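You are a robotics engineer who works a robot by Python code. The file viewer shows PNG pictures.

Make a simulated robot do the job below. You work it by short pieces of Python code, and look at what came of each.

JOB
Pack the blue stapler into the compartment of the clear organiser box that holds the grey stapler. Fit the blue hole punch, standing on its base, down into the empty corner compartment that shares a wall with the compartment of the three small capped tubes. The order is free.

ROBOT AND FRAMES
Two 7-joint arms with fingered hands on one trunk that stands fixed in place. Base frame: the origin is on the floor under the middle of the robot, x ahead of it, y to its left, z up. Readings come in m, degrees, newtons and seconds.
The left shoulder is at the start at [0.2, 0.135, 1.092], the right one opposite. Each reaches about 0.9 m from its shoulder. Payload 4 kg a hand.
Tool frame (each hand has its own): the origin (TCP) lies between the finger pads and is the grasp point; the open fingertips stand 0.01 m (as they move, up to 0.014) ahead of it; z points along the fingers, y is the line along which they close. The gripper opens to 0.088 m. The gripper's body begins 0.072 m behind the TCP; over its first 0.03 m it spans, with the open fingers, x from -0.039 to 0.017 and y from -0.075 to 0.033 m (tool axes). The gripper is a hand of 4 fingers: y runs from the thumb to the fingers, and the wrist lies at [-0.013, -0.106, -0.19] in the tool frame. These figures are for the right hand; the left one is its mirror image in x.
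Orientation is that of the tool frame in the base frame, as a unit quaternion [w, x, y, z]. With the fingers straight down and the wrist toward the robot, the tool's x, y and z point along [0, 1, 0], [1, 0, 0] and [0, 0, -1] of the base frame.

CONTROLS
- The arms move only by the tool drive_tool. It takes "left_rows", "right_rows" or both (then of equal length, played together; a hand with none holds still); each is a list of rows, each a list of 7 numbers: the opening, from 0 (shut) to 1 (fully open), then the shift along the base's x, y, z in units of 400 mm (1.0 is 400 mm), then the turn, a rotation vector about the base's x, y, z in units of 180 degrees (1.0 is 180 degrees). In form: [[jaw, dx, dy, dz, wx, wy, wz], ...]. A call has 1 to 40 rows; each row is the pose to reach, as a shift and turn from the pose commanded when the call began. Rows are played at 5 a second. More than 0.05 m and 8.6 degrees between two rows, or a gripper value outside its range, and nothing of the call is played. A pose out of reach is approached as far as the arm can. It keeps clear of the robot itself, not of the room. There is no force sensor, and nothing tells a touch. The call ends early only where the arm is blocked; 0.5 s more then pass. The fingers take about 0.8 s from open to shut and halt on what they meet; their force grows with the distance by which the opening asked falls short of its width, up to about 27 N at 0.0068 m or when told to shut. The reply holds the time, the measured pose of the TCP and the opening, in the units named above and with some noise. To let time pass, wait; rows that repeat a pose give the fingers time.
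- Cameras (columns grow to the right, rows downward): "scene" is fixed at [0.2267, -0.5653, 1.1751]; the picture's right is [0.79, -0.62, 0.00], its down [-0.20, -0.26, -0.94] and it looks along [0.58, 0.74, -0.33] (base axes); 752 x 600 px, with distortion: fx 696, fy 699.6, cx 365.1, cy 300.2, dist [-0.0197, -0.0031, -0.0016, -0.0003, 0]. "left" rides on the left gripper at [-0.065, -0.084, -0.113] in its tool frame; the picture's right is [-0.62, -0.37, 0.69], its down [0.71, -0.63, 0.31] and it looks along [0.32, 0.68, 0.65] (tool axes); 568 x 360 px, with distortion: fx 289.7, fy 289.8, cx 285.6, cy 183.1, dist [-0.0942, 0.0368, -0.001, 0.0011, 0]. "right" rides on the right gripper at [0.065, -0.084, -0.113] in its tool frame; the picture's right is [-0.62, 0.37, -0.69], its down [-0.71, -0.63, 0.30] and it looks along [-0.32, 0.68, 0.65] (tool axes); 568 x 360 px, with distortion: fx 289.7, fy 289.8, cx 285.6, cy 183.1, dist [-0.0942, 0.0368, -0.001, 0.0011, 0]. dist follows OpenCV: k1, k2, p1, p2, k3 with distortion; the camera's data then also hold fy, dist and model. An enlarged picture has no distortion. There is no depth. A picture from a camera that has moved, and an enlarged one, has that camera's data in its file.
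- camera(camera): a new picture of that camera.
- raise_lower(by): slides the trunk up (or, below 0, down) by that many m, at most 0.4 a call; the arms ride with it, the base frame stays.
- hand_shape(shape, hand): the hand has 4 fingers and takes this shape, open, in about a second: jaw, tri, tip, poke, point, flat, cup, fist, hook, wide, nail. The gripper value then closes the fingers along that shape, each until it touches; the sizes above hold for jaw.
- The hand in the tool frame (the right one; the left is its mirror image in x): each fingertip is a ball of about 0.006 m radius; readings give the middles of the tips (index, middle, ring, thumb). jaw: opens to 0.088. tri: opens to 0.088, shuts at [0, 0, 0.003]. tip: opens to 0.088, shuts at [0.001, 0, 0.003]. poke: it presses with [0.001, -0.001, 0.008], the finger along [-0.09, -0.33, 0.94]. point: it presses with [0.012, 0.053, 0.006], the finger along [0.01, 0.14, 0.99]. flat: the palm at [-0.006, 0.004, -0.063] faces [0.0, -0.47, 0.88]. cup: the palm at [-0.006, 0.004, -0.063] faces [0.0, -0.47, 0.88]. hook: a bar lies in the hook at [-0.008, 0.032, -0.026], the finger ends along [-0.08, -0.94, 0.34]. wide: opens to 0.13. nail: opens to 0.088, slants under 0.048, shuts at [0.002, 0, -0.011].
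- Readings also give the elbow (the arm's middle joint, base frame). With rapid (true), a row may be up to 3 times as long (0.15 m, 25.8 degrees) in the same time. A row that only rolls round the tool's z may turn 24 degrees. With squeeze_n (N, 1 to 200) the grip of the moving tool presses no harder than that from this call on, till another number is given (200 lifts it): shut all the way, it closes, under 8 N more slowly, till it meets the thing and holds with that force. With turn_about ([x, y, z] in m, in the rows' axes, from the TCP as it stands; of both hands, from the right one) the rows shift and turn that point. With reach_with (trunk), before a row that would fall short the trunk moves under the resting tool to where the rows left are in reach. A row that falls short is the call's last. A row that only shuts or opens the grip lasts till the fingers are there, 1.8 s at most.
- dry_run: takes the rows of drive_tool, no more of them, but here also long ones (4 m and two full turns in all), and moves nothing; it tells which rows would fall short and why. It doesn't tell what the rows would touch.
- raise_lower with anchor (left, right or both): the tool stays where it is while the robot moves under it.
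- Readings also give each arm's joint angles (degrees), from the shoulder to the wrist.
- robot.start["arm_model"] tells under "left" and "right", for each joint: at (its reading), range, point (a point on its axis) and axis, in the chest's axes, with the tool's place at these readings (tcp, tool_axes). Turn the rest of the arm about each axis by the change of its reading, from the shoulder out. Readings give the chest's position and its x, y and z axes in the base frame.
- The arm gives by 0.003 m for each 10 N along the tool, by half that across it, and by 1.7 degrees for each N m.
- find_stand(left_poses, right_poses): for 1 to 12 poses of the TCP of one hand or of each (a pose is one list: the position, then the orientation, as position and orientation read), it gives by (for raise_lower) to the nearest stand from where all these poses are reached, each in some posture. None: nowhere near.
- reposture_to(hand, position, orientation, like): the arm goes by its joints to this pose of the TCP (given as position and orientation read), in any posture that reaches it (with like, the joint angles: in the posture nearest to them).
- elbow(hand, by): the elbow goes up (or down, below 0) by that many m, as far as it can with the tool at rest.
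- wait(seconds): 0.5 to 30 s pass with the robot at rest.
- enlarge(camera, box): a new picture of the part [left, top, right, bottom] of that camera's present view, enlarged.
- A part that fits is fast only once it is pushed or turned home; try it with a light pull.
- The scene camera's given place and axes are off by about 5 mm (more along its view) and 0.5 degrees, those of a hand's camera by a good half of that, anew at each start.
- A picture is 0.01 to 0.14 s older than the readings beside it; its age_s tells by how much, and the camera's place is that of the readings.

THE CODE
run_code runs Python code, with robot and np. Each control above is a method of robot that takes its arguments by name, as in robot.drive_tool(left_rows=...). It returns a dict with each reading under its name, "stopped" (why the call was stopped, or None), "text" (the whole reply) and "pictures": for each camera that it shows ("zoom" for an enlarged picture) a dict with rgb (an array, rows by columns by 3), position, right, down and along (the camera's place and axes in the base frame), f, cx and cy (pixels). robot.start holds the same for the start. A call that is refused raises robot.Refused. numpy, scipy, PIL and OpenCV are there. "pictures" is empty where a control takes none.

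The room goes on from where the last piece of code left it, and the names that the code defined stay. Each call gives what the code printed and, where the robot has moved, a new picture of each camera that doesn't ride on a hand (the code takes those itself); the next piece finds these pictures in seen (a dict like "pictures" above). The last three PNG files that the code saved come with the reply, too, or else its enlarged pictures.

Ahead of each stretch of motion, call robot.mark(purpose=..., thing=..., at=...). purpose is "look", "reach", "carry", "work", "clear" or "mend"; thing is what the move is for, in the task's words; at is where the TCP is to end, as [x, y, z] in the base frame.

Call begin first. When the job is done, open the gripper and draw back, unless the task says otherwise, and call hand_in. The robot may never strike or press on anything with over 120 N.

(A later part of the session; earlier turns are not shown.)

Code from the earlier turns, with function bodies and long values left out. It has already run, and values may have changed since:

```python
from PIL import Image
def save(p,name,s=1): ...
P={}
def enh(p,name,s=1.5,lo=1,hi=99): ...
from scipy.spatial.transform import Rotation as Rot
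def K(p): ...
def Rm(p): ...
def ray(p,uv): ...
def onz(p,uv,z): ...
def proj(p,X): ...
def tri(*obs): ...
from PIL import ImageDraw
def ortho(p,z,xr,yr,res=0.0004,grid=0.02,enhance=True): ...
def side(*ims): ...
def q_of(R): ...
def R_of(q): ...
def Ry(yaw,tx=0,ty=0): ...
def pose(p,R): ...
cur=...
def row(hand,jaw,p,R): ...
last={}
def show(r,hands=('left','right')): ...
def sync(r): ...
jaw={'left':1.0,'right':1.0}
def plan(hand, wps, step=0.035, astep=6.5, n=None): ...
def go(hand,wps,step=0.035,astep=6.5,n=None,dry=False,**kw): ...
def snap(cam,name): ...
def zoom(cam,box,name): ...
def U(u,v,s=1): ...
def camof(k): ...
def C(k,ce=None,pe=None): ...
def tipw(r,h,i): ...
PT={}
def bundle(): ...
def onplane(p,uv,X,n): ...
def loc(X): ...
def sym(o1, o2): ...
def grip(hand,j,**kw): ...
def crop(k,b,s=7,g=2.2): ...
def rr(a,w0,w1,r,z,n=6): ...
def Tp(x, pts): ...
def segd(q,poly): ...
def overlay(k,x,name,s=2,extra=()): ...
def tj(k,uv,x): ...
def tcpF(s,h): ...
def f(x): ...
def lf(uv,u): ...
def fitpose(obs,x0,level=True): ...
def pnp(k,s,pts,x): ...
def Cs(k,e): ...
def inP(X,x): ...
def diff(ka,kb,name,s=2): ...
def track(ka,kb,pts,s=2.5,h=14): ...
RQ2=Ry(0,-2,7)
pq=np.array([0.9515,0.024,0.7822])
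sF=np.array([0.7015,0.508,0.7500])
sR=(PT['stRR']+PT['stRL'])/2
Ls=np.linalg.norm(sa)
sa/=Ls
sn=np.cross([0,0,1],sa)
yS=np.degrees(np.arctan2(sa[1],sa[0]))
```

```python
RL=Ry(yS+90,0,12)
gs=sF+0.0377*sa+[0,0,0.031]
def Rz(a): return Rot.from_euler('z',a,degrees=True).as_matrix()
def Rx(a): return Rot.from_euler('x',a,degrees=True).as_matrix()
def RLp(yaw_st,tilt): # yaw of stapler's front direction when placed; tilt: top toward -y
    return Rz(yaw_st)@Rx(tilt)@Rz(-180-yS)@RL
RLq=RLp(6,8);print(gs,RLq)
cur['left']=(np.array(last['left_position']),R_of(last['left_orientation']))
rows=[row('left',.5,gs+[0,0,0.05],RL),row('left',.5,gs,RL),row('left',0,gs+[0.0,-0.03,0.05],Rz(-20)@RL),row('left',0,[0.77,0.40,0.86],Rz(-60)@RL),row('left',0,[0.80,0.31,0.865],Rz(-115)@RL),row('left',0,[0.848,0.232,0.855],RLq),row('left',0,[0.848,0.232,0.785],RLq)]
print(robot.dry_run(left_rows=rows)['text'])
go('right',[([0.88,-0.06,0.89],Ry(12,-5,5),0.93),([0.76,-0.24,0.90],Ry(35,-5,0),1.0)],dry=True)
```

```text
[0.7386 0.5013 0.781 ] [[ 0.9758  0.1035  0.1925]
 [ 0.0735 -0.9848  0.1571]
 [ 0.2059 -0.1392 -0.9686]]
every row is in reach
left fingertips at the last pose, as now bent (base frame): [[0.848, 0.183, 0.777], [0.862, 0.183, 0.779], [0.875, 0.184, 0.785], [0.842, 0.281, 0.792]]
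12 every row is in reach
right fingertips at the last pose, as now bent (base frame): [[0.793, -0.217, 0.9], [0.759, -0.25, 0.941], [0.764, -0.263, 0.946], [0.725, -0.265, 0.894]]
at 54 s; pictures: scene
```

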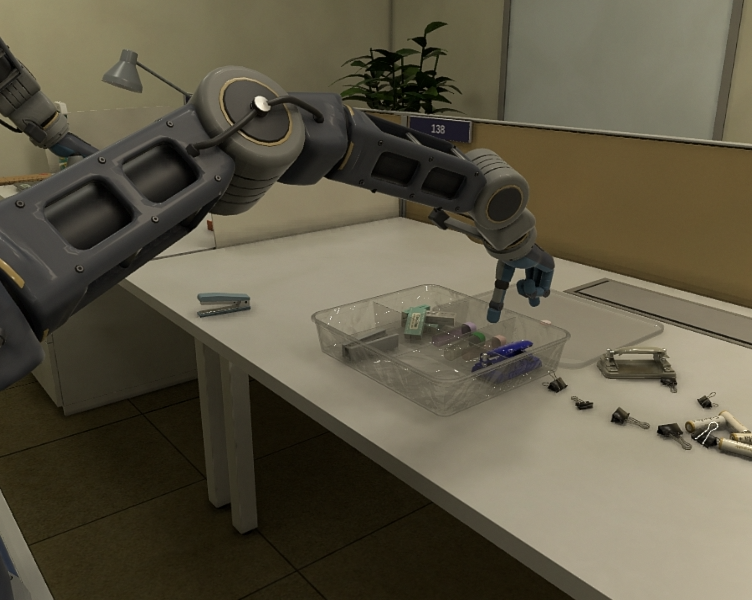

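```python
robot.mark(purpose='reach',thing='blue stapler',at=[float(x) for x in gs])
r=robot.hand_shape(shape='tri',hand='left');cur['left']=(np.array(r['left_position']),R_of(r['left_orientation']))
wl_=[([0.70,0.53,0.885],Ry(58,0,9),0.65),(gs+[0.003,0,0.045],RL,0.5)]
wr_=[([0.88,-0.06,0.89],Ry(12,-5,5),0.93),([0.76,-0.24,0.90],Ry(35,-5,0),1.0)]
a=plan('left',wl_);n=len(a);b=plan('right',wr_,n=n);print(len(a),len(b))
r=robot.drive_tool(left_rows=a,right_rows=b)
cur['left']=(np.array(wl_[-1][0]),RL);jaw['left']=0.5;cur['right']=(np.array(wr_[-1][0]),wr_[-1][1]);jaw['right']=1.0;show(r)
snap('left','l3');save(P['l3'],'a.png',2)
zoom('scene',[170,225,280,330],'zs3');enh(P['zs3'],'b.png',1.6,0.1,99.9)
```

```text
15 15
t 59.1 stopped None
left [0.739, 0.5002, 0.8267] w 0.0436 y [0.1791 0.9838 0.0071] z [-0.2057  0.0445 -0.9776] 
  tips [[-0.0072, 0.0278, 0.004], [0.0068, 0.0282, 0.0031], [0.0206, -0.0067, -0.0462], [0.0003, -0.0287, 0.0015]] 
  q [-4.6, 73.5, -67.1, 69.1, 34.7, 47.2, 33.1] cmd [0.7416 0.5013 0.826 ]
right [0.761, -0.2406, 0.902] w 0.0821 y [0.8159 0.5718 0.0858] z [ 0.0705  0.0489 -0.9963] 
  tips [[-0.0003, 0.0453, 0.0031], [-0.0074, -0.0033, -0.0398], [-0.0209, -0.0053, -0.0455], [0.0005, -0.051, 0.0009]] 
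  q [7.6, 36.5, -19.9, 96.1, -108.1, -48.6, 72.3] cmd [ 0.76 -0.24  0.9 ]
chest [0.2018, -0.0006, 0.9909]
at 59 s; pictures: scene, a.png, b.png
```

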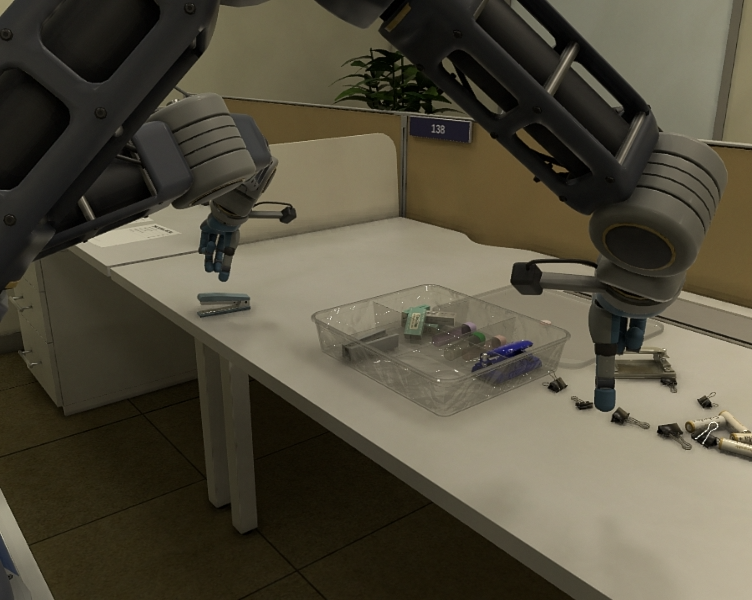

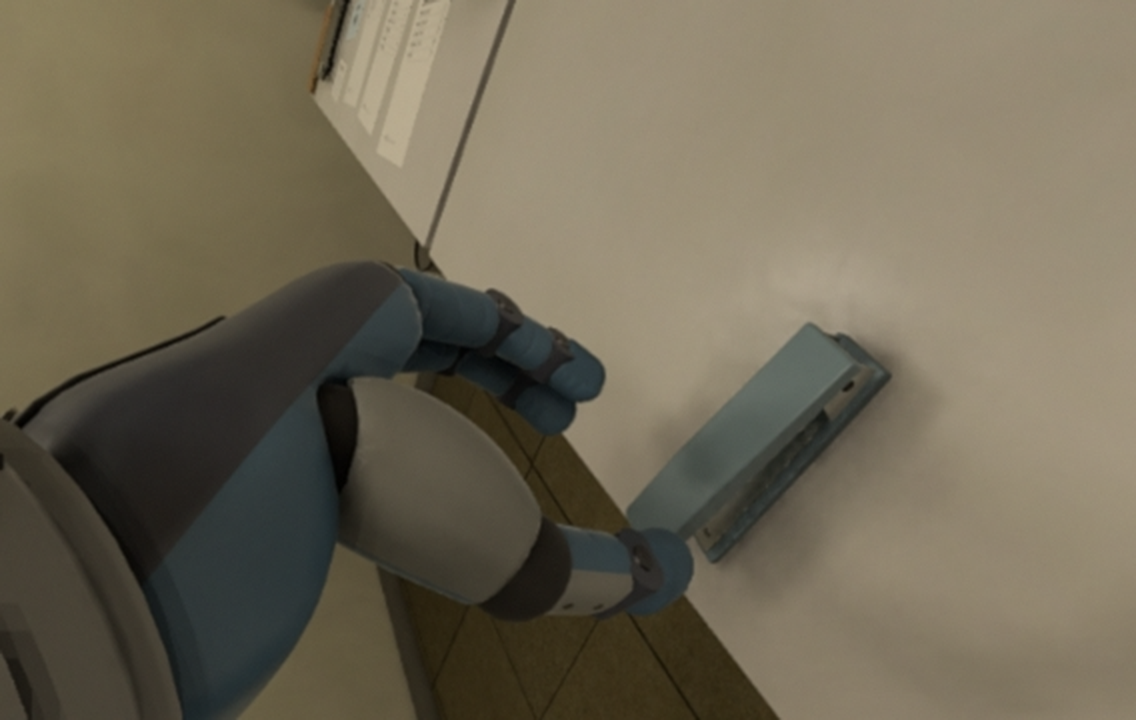

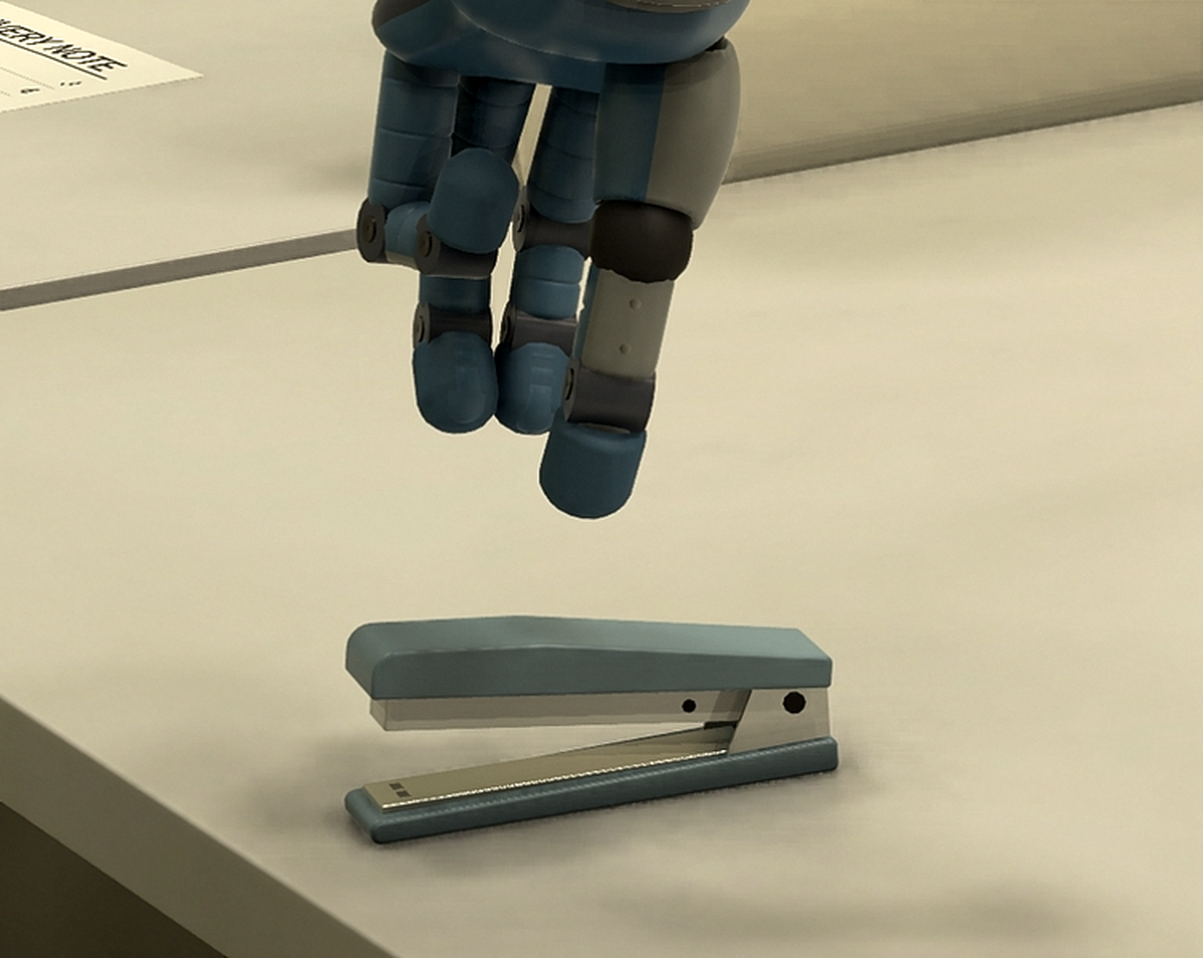

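```python
zoom('left',[255,145,465,320],'l3s');enh(P['l3s'],'a.png',2.5,0.1,99.9)
def inS(X): d=np.array(X)-sF;return np.array([d@sa,d@sn,d[2]])
for n,a,b in[('pin',(795,702),(848,385)),('rear top R',(831,659),(857,363)),('rear top L',(798,628),(810,322)),('base front R',(378,835),(713,560))]:
    X,er=tri((C('zs3'),U(*a,1.6)),(C('l3'),U(*b,2)));print(n,inS(X),er)
for n,a,b,i in[('index',(530,397),(583,380),0),('middle',(458,395),(552,412),1),('thumb',(588,478),(660,570),3)]:
    X,er=tri((C('zs3'),U(*a,1.6)),(C('l3'),U(*b,2)));print(n,inS(X),er,'reading',inS(tipw(last,'left',i)))
```

```text
pin [ 0.0842 -0.0062  0.0131] [0.0002 0.0002]
rear top R [ 0.0919 -0.0077  0.021 ] [0.0007 0.0007]
rear top L [0.0918 0.012  0.0215] [0.0005 0.0005]
base front R [ 0.001  -0.0065  0.0005] [0.0004 0.0004]
index [0.046  0.0288 0.0707] [0.0002 0.0002] reading [0.0445 0.0268 0.0715]
middle [0.0319 0.0293 0.0734] [0.0005 0.0005] reading [0.031  0.0272 0.0753]
thumb [ 0.0388 -0.0326  0.0725] [0.0001 0.0001] reading [ 0.0376 -0.0297  0.0751]
at 59 s; pictures: a.png
```

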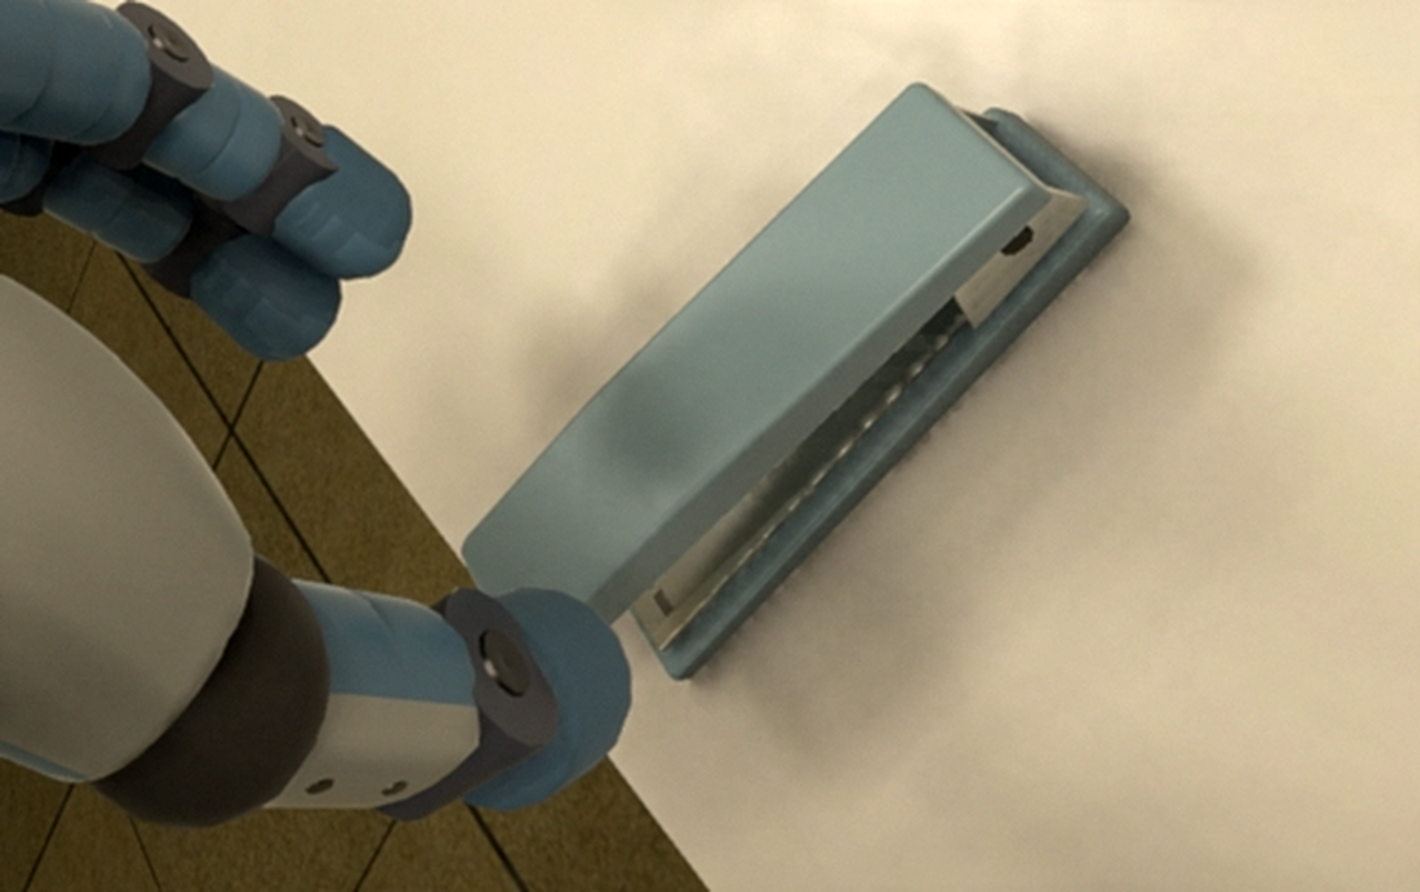

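```python
g2=cur['left'][0]+0.004*sn+[0,0,-0.0455]-0.0005*sa
robot.mark(purpose='reach',thing='blue stapler',at=[float(x) for x in g2])
go('left',[(g2,RL,0.42)],step=0.012)
snap('left','l4');zoom('left',[240,130,450,320],'l4s');enh(P['l4s'],'a.png',2.5,0.1,99.9)
zoom('scene',[180,255,270,330],'zs4');enh(P['zs4'],'b.png',1.6,0.1,99.9)
print([inS(tipw(last,'left',i)) for i in(0,1,3)])
```

```text
t 60.4 stopped None
left [0.7414, 0.5051, 0.7817] w 0.0376 y [0.1791 0.9838 0.0071] z [-0.2057  0.0445 -0.9776] 
  tips [[-0.0068, 0.0249, 0.0035], [0.007, 0.0247, 0.0039], [0.0206, -0.0067, -0.0462], [0.0001, -0.0251, 0.0021]] 
  q [-3.4, 78.2, -66.1, 67.9, 37.3, 44.5, 34.1] cmd [0.7418 0.5053 0.7805]
chest [0.2026, 0.0, 0.9914]
[array([0.0457, 0.0291, 0.027 ]), array([0.0322, 0.0289, 0.0295]), array([ 0.0392, -0.0209,  0.0295])]
at 60 s; pictures: scene, a.png, b.png
```

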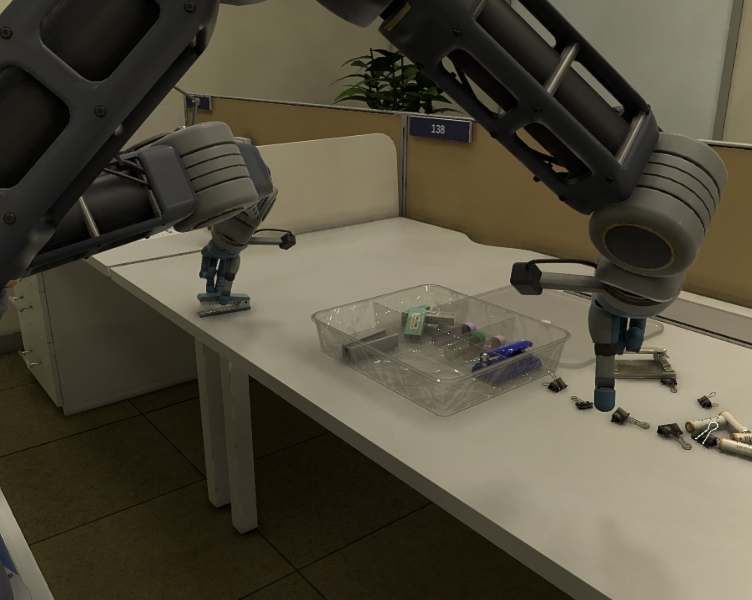

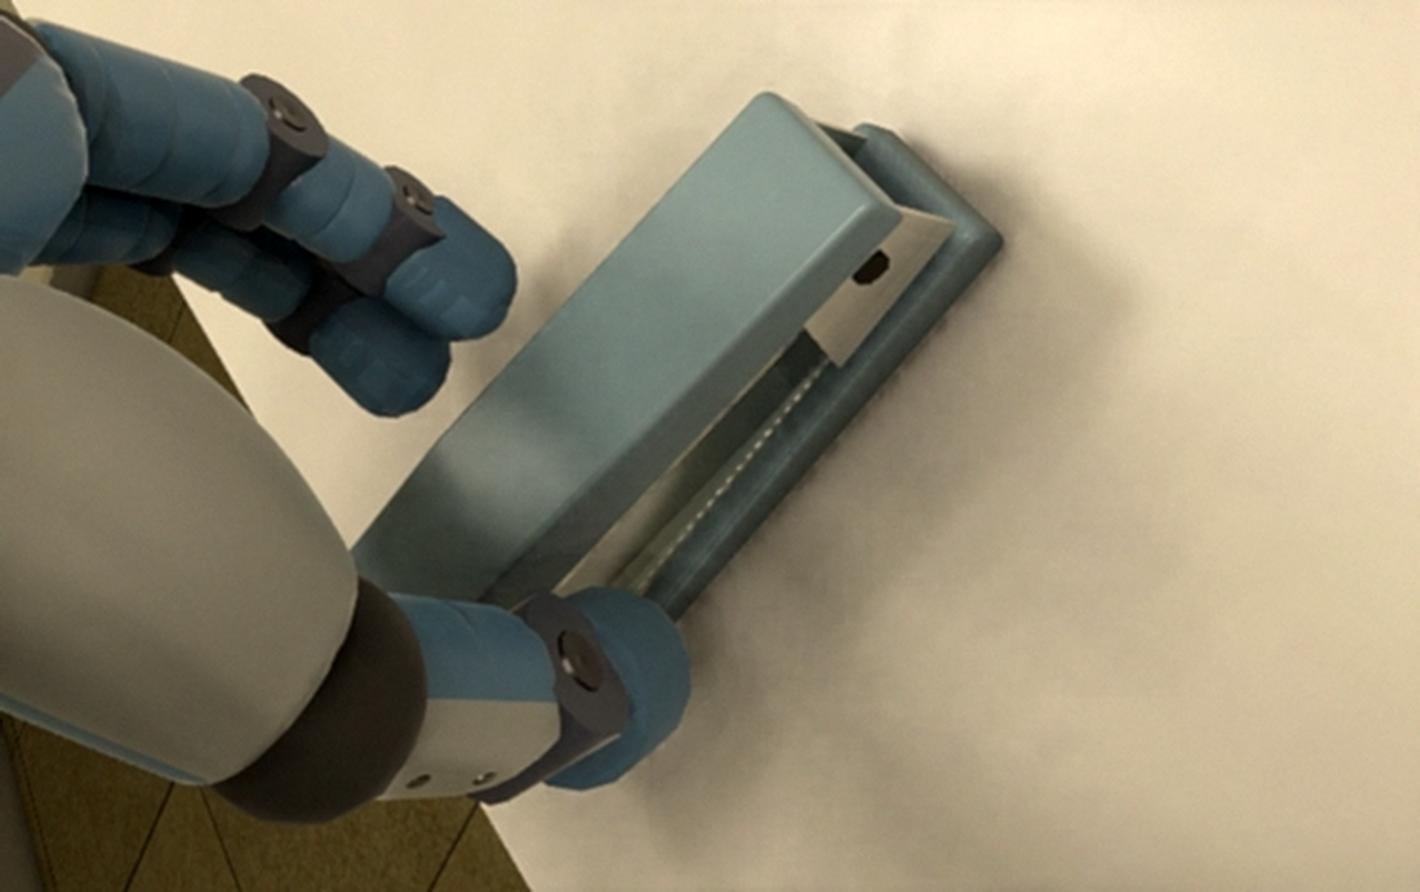

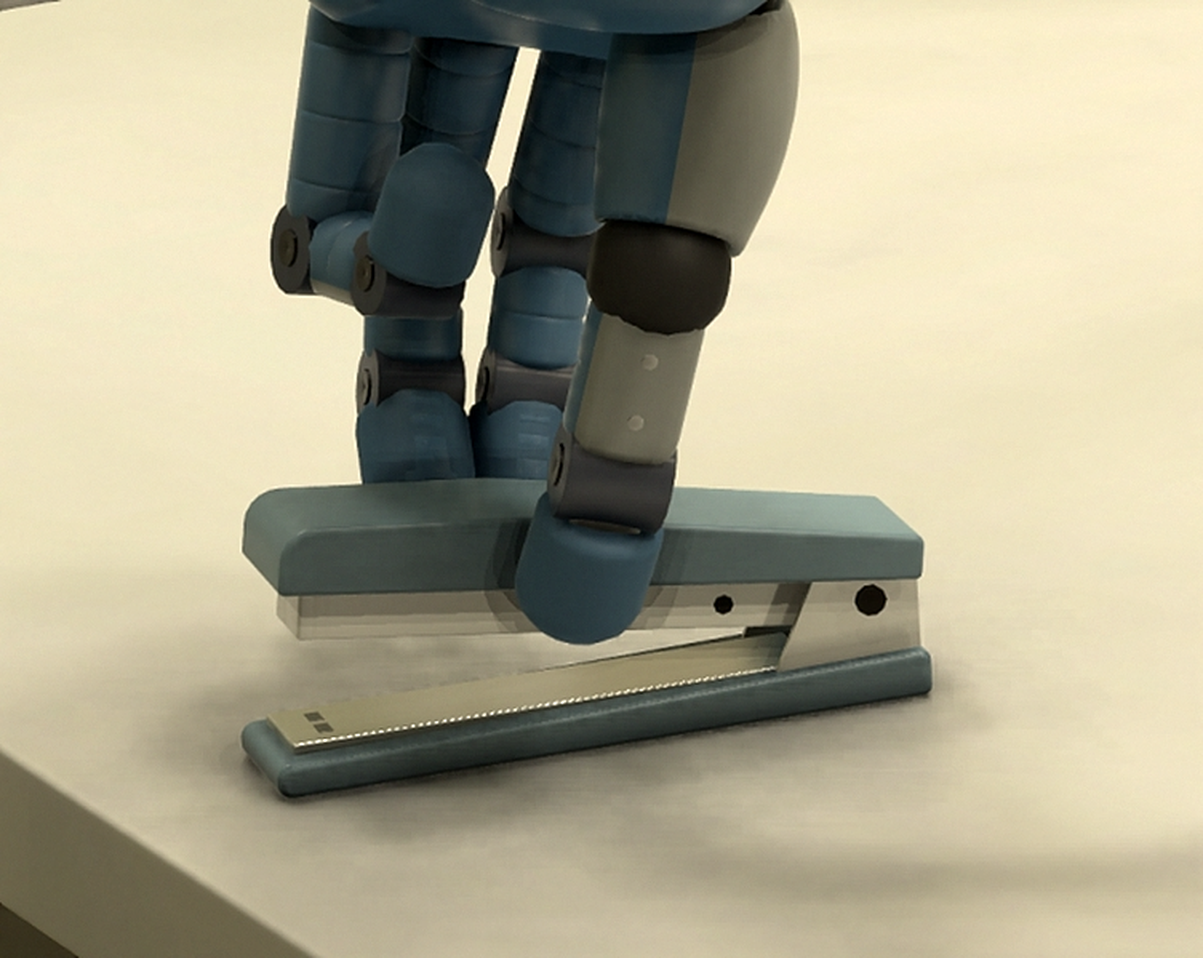

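```python
grip('left',0.0,squeeze_n=12)
zoom('left',[240,130,450,320],'l5s');zoom('scene',[180,255,270,330],'zs5');enh(P['zs5'],'c.png',1.3,0.1,99.9)
print([inS(tipw(last,'left',i)) for i in(0,1,3)])
if 0.012<last['left_width']<0.026:
    robot.mark(purpose='carry',thing='blue stapler',at=[0.848,0.232,0.787])
    go('left',[(g2+[0.004,-0.003,0.012],RL,0.0)],step=0.004)
    zoom('left',[240,130,450,320],'l6s');diff('l5s','l6s','a.png')
    zoom('scene',[180,250,270,325],'zs6');enh(P['zs6'],'b.png',1.3,0.1,99.9)
```

```text
t 61.9 stopped None
left [0.7416, 0.5049, 0.7818] w 0.0159 y [0.1791 0.9838 0.0071] z [-0.2057  0.0445 -0.9776] 
  tips [[-0.0072, 0.011, 0.0032], [0.0065, 0.0127, 0.0035], [0.0207, -0.0056, -0.0481], [0.0004, -0.0165, 0.003]] 
  q [-3.4, 78.2, -66.1, 67.9, 37.3, 44.5, 34.1] cmd [0.7418 0.5053 0.7805]
chest [0.2026, 0.0, 0.9914]
[array([0.0464, 0.0151, 0.0272]), array([0.0329, 0.0168, 0.0298]), array([ 0.039 , -0.0124,  0.0288])]
t 63.2 stopped None
left [0.745, 0.5025, 0.7943] w 0.014 y [0.1791 0.9838 0.0071] z [-0.2057  0.0445 -0.9776] 
  tips [[-0.0076, 0.0105, 0.0039], [0.0065, 0.0127, 0.0035], [0.0218, -0.0053, -0.0545], [0.0004, -0.0165, 0.003]] 
  q [-3.7, 77.3, -66.6, 67.2, 36.6, 46.0, 34.3] cmd [0.7458 0.5023 0.7925]
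chest [0.2026, 0.0, 0.9914]
at 63 s; pictures: scene, c.png, a.png, b.png
```

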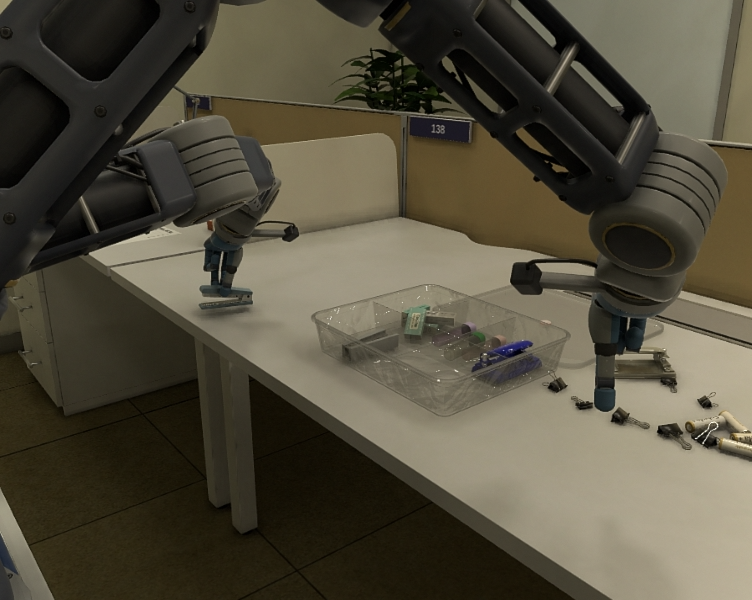

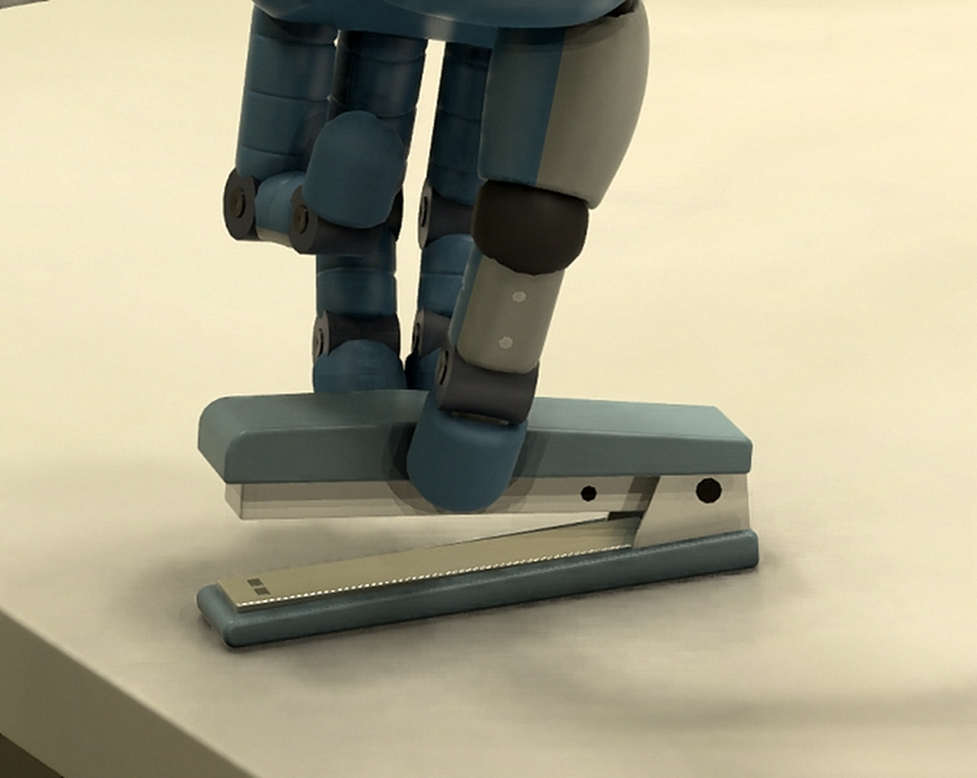

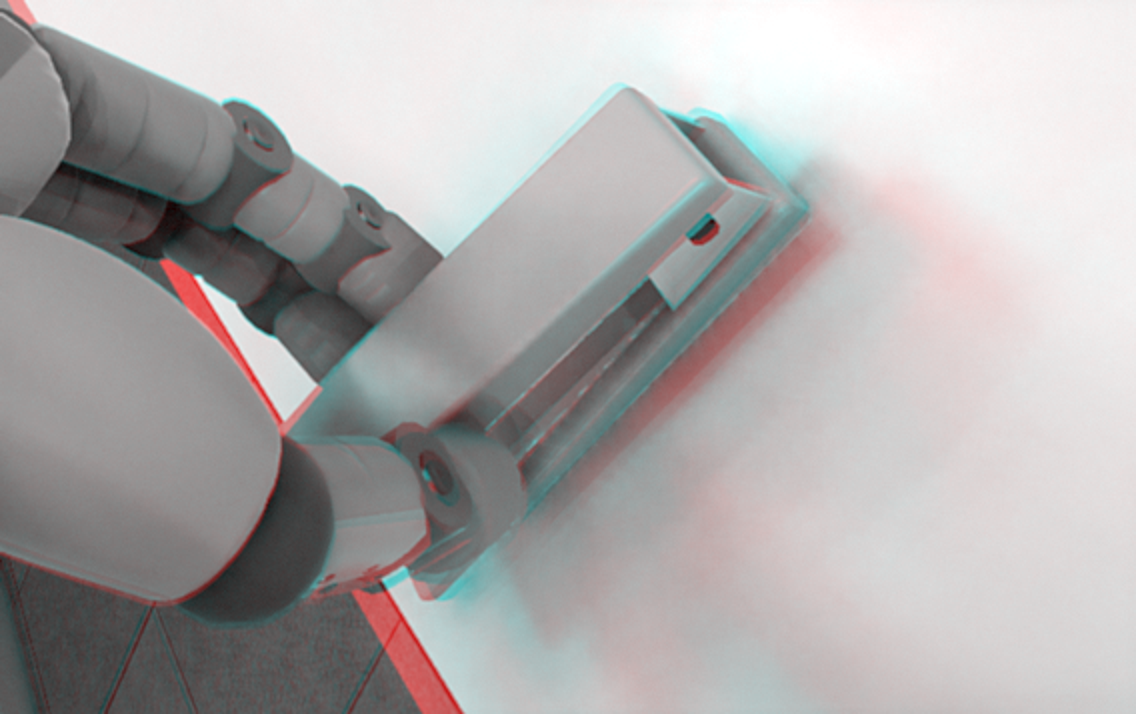

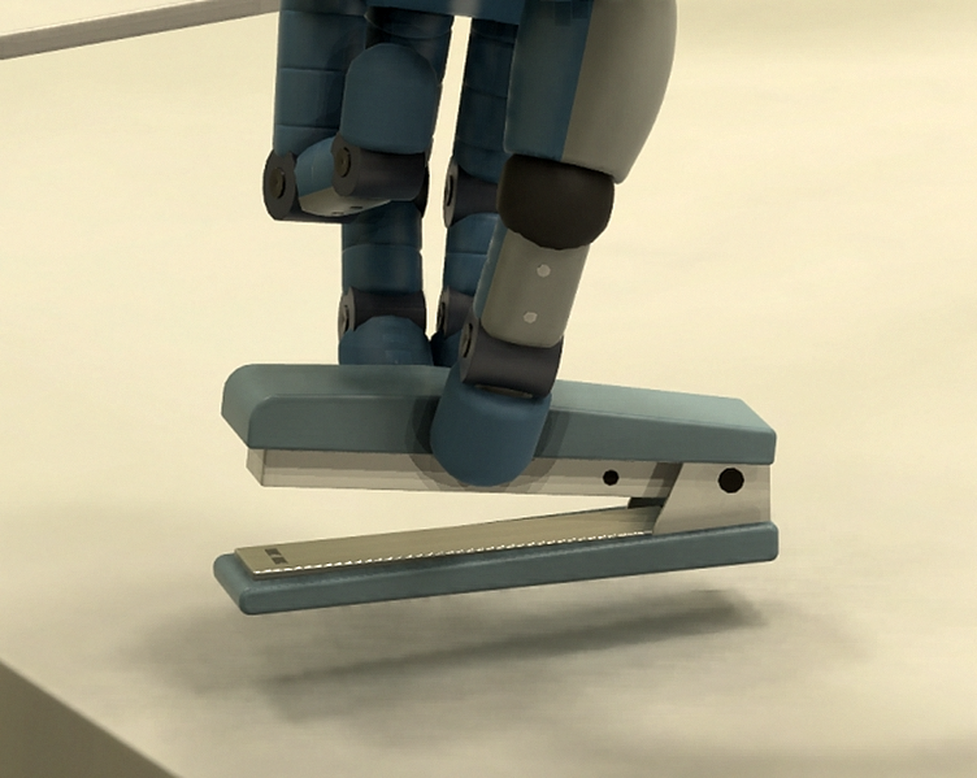

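```python
go('left',[([0.765,0.465,0.802],Rz(-30)@RL,0.0),([0.795,0.395,0.812],Rz(-85)@RL,0.0)],step=0.018,astep=6)
zoom('left',[240,130,450,320],'l7s');diff('l6s','l7s','a.png')
snap('left','l7');save(P['l7'],'b.png',2)
```

```text
t 67.1 stopped None
left [0.7944, 0.395, 0.8122] w 0.0143 y [ 0.996  -0.0897  0.0019] z [ 0.0206  0.2074 -0.978 ] 
  tips [[-0.0076, 0.0105, 0.0039], [0.0065, 0.0127, 0.0035], [0.0216, -0.0038, -0.0548], [0.0003, -0.0165, 0.0027]] 
  q [35.6, 48.7, 13.9, 88.0, 13.8, 7.2, -52.1] cmd [0.795 0.395 0.812]
chest [0.2025, 0.0001, 0.9914]
at 67 s; pictures: scene, a.png, b.png
```

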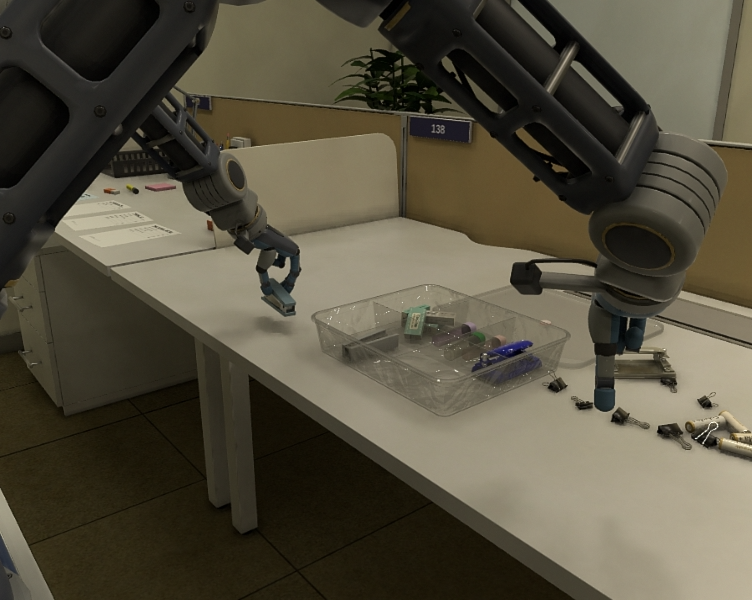

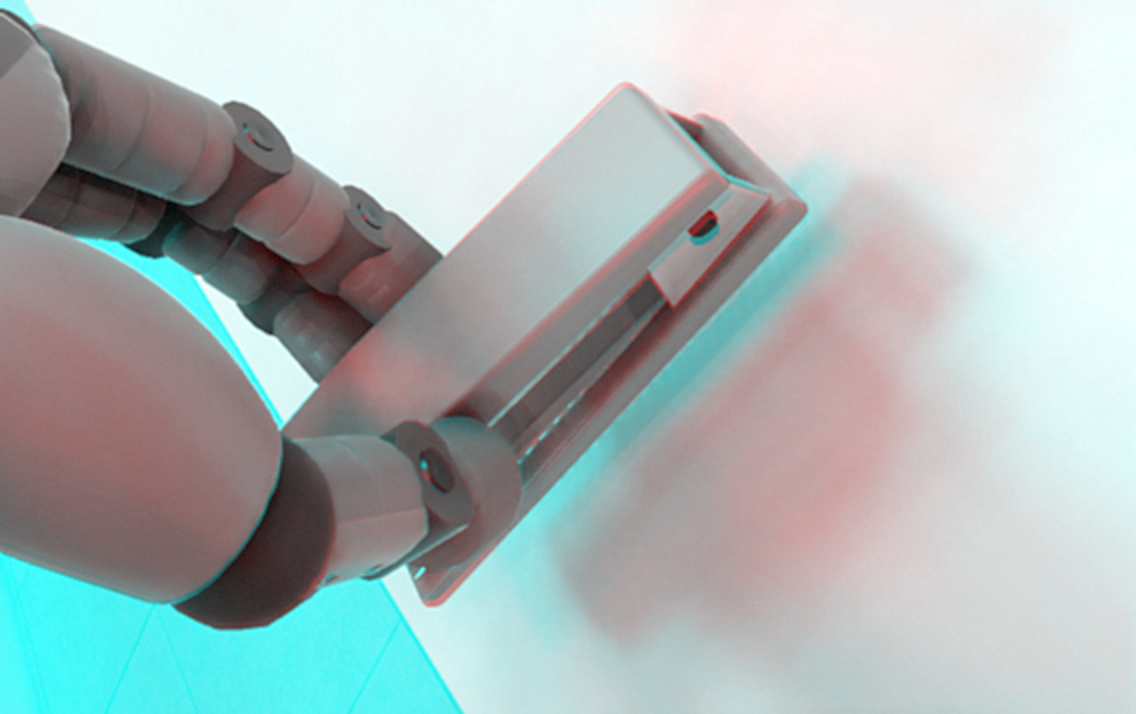

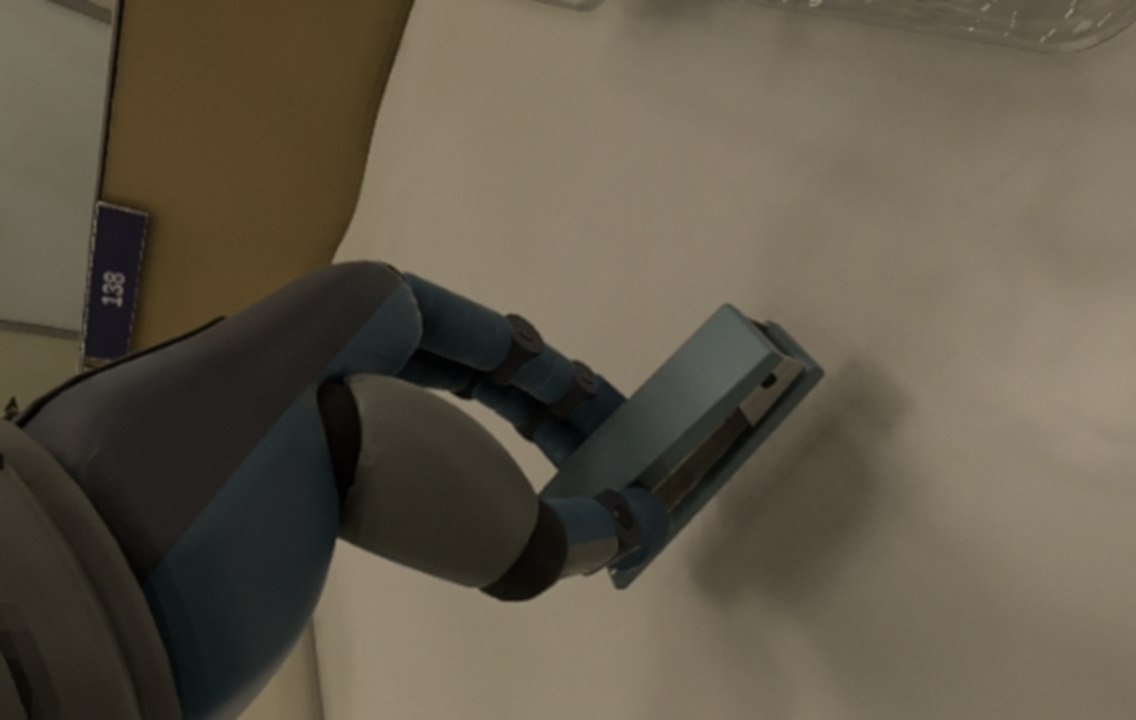

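```python
zoom('scene',[235,225,325,325],'zs7');enh(P['zs7'],'a.png',1.6,0.1,99.9)
T1=np.array(last['left_position']);R1=R_of(last['left_orientation'])
im=Image.open('a.png');d=ImageDraw.Draw(im)
for z in np.arange(-0.06,0.011,0.01):
    for y in np.arange(-0.05,0.051,0.01):
        q=(proj(C('zs7'),T1+R1@np.array([0,y,z]))[0]+.5)*1.6-.5;d.ellipse([q[0]-2,q[1]-2,q[0]+2,q[1]+2],fill=(255,0,0) if abs(y)>1e-6 and abs(z)>1e-6 else (0,255,0))
im.save('a.png')
wp=[([0.815,0.33,0.856],Rz(-125)@RL,0.0),([0.84,0.255,0.862],RLp(12,6),0.0),([0.846,0.230,0.850],RLq,0.0)]
go('left',wp+[([0.846,0.230,0.786],RLq,0.0)],step=0.018,astep=6,dry=True)
```

```text
21 every row is in reach
left fingertips at the last pose, as now bent (base frame): [[0.84, 0.219, 0.781], [0.854, 0.219, 0.784], [0.854, 0.227, 0.846], [0.844, 0.246, 0.788]]
at 67 s; pictures: scene, a.png
```

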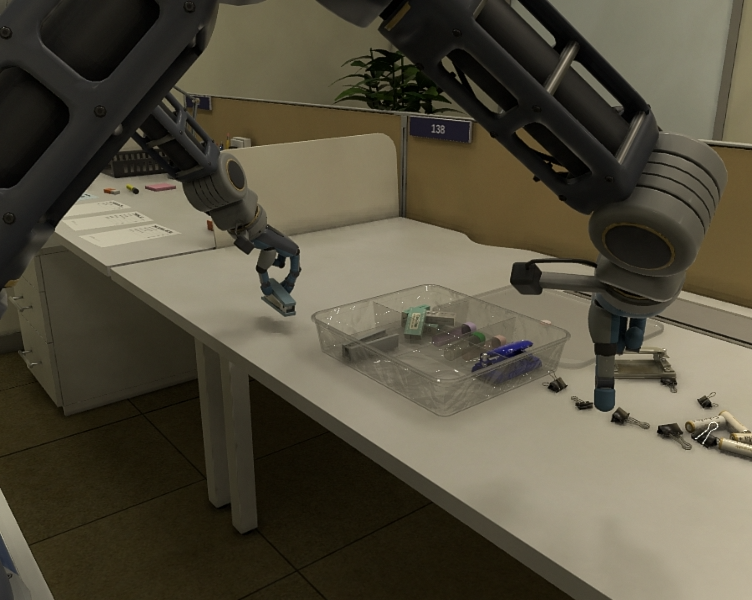

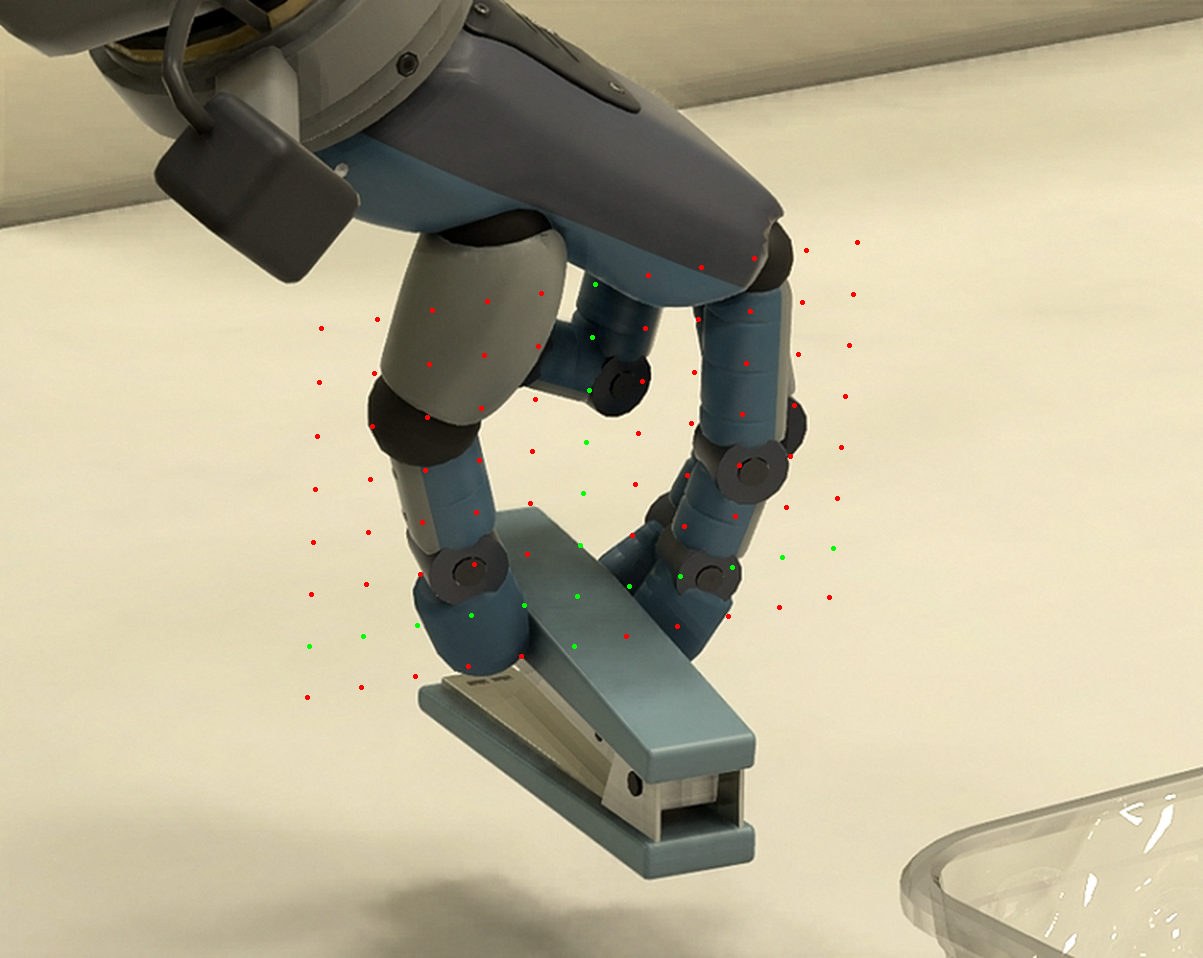

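```python
go('left',wp,step=0.018,astep=6)
snap('left','l8');save(P['l8'],'a.png',2)
zoom('scene',[305,255,430,375],'zs8');enh(P['zs8'],'b.png',2,0.1,99.9)
zoom('left',[250,100,520,360],'l8s');enh(P['l8s'],'c.png',2.5,0.1,99.9)
```

```text
t 70.9 stopped None
left [0.8447, 0.2301, 0.853] w 0.0144 y [ 0.1002 -0.9853 -0.138 ] z [ 0.1939  0.1554 -0.9686] 
  tips [[-0.0076, 0.0105, 0.0039], [0.0078, 0.0116, 0.0028], [0.0216, -0.0038, -0.0548], [-0.0006, -0.0163, 0.0026]] 
  q [32.0, 62.9, 38.8, 56.5, -3.9, 60.3, -101.2] cmd [0.846 0.23  0.85 ]
chest [0.2026, 0.0001, 0.9917]
at 71 s; pictures: scene, a.png, b.png, c.png
```

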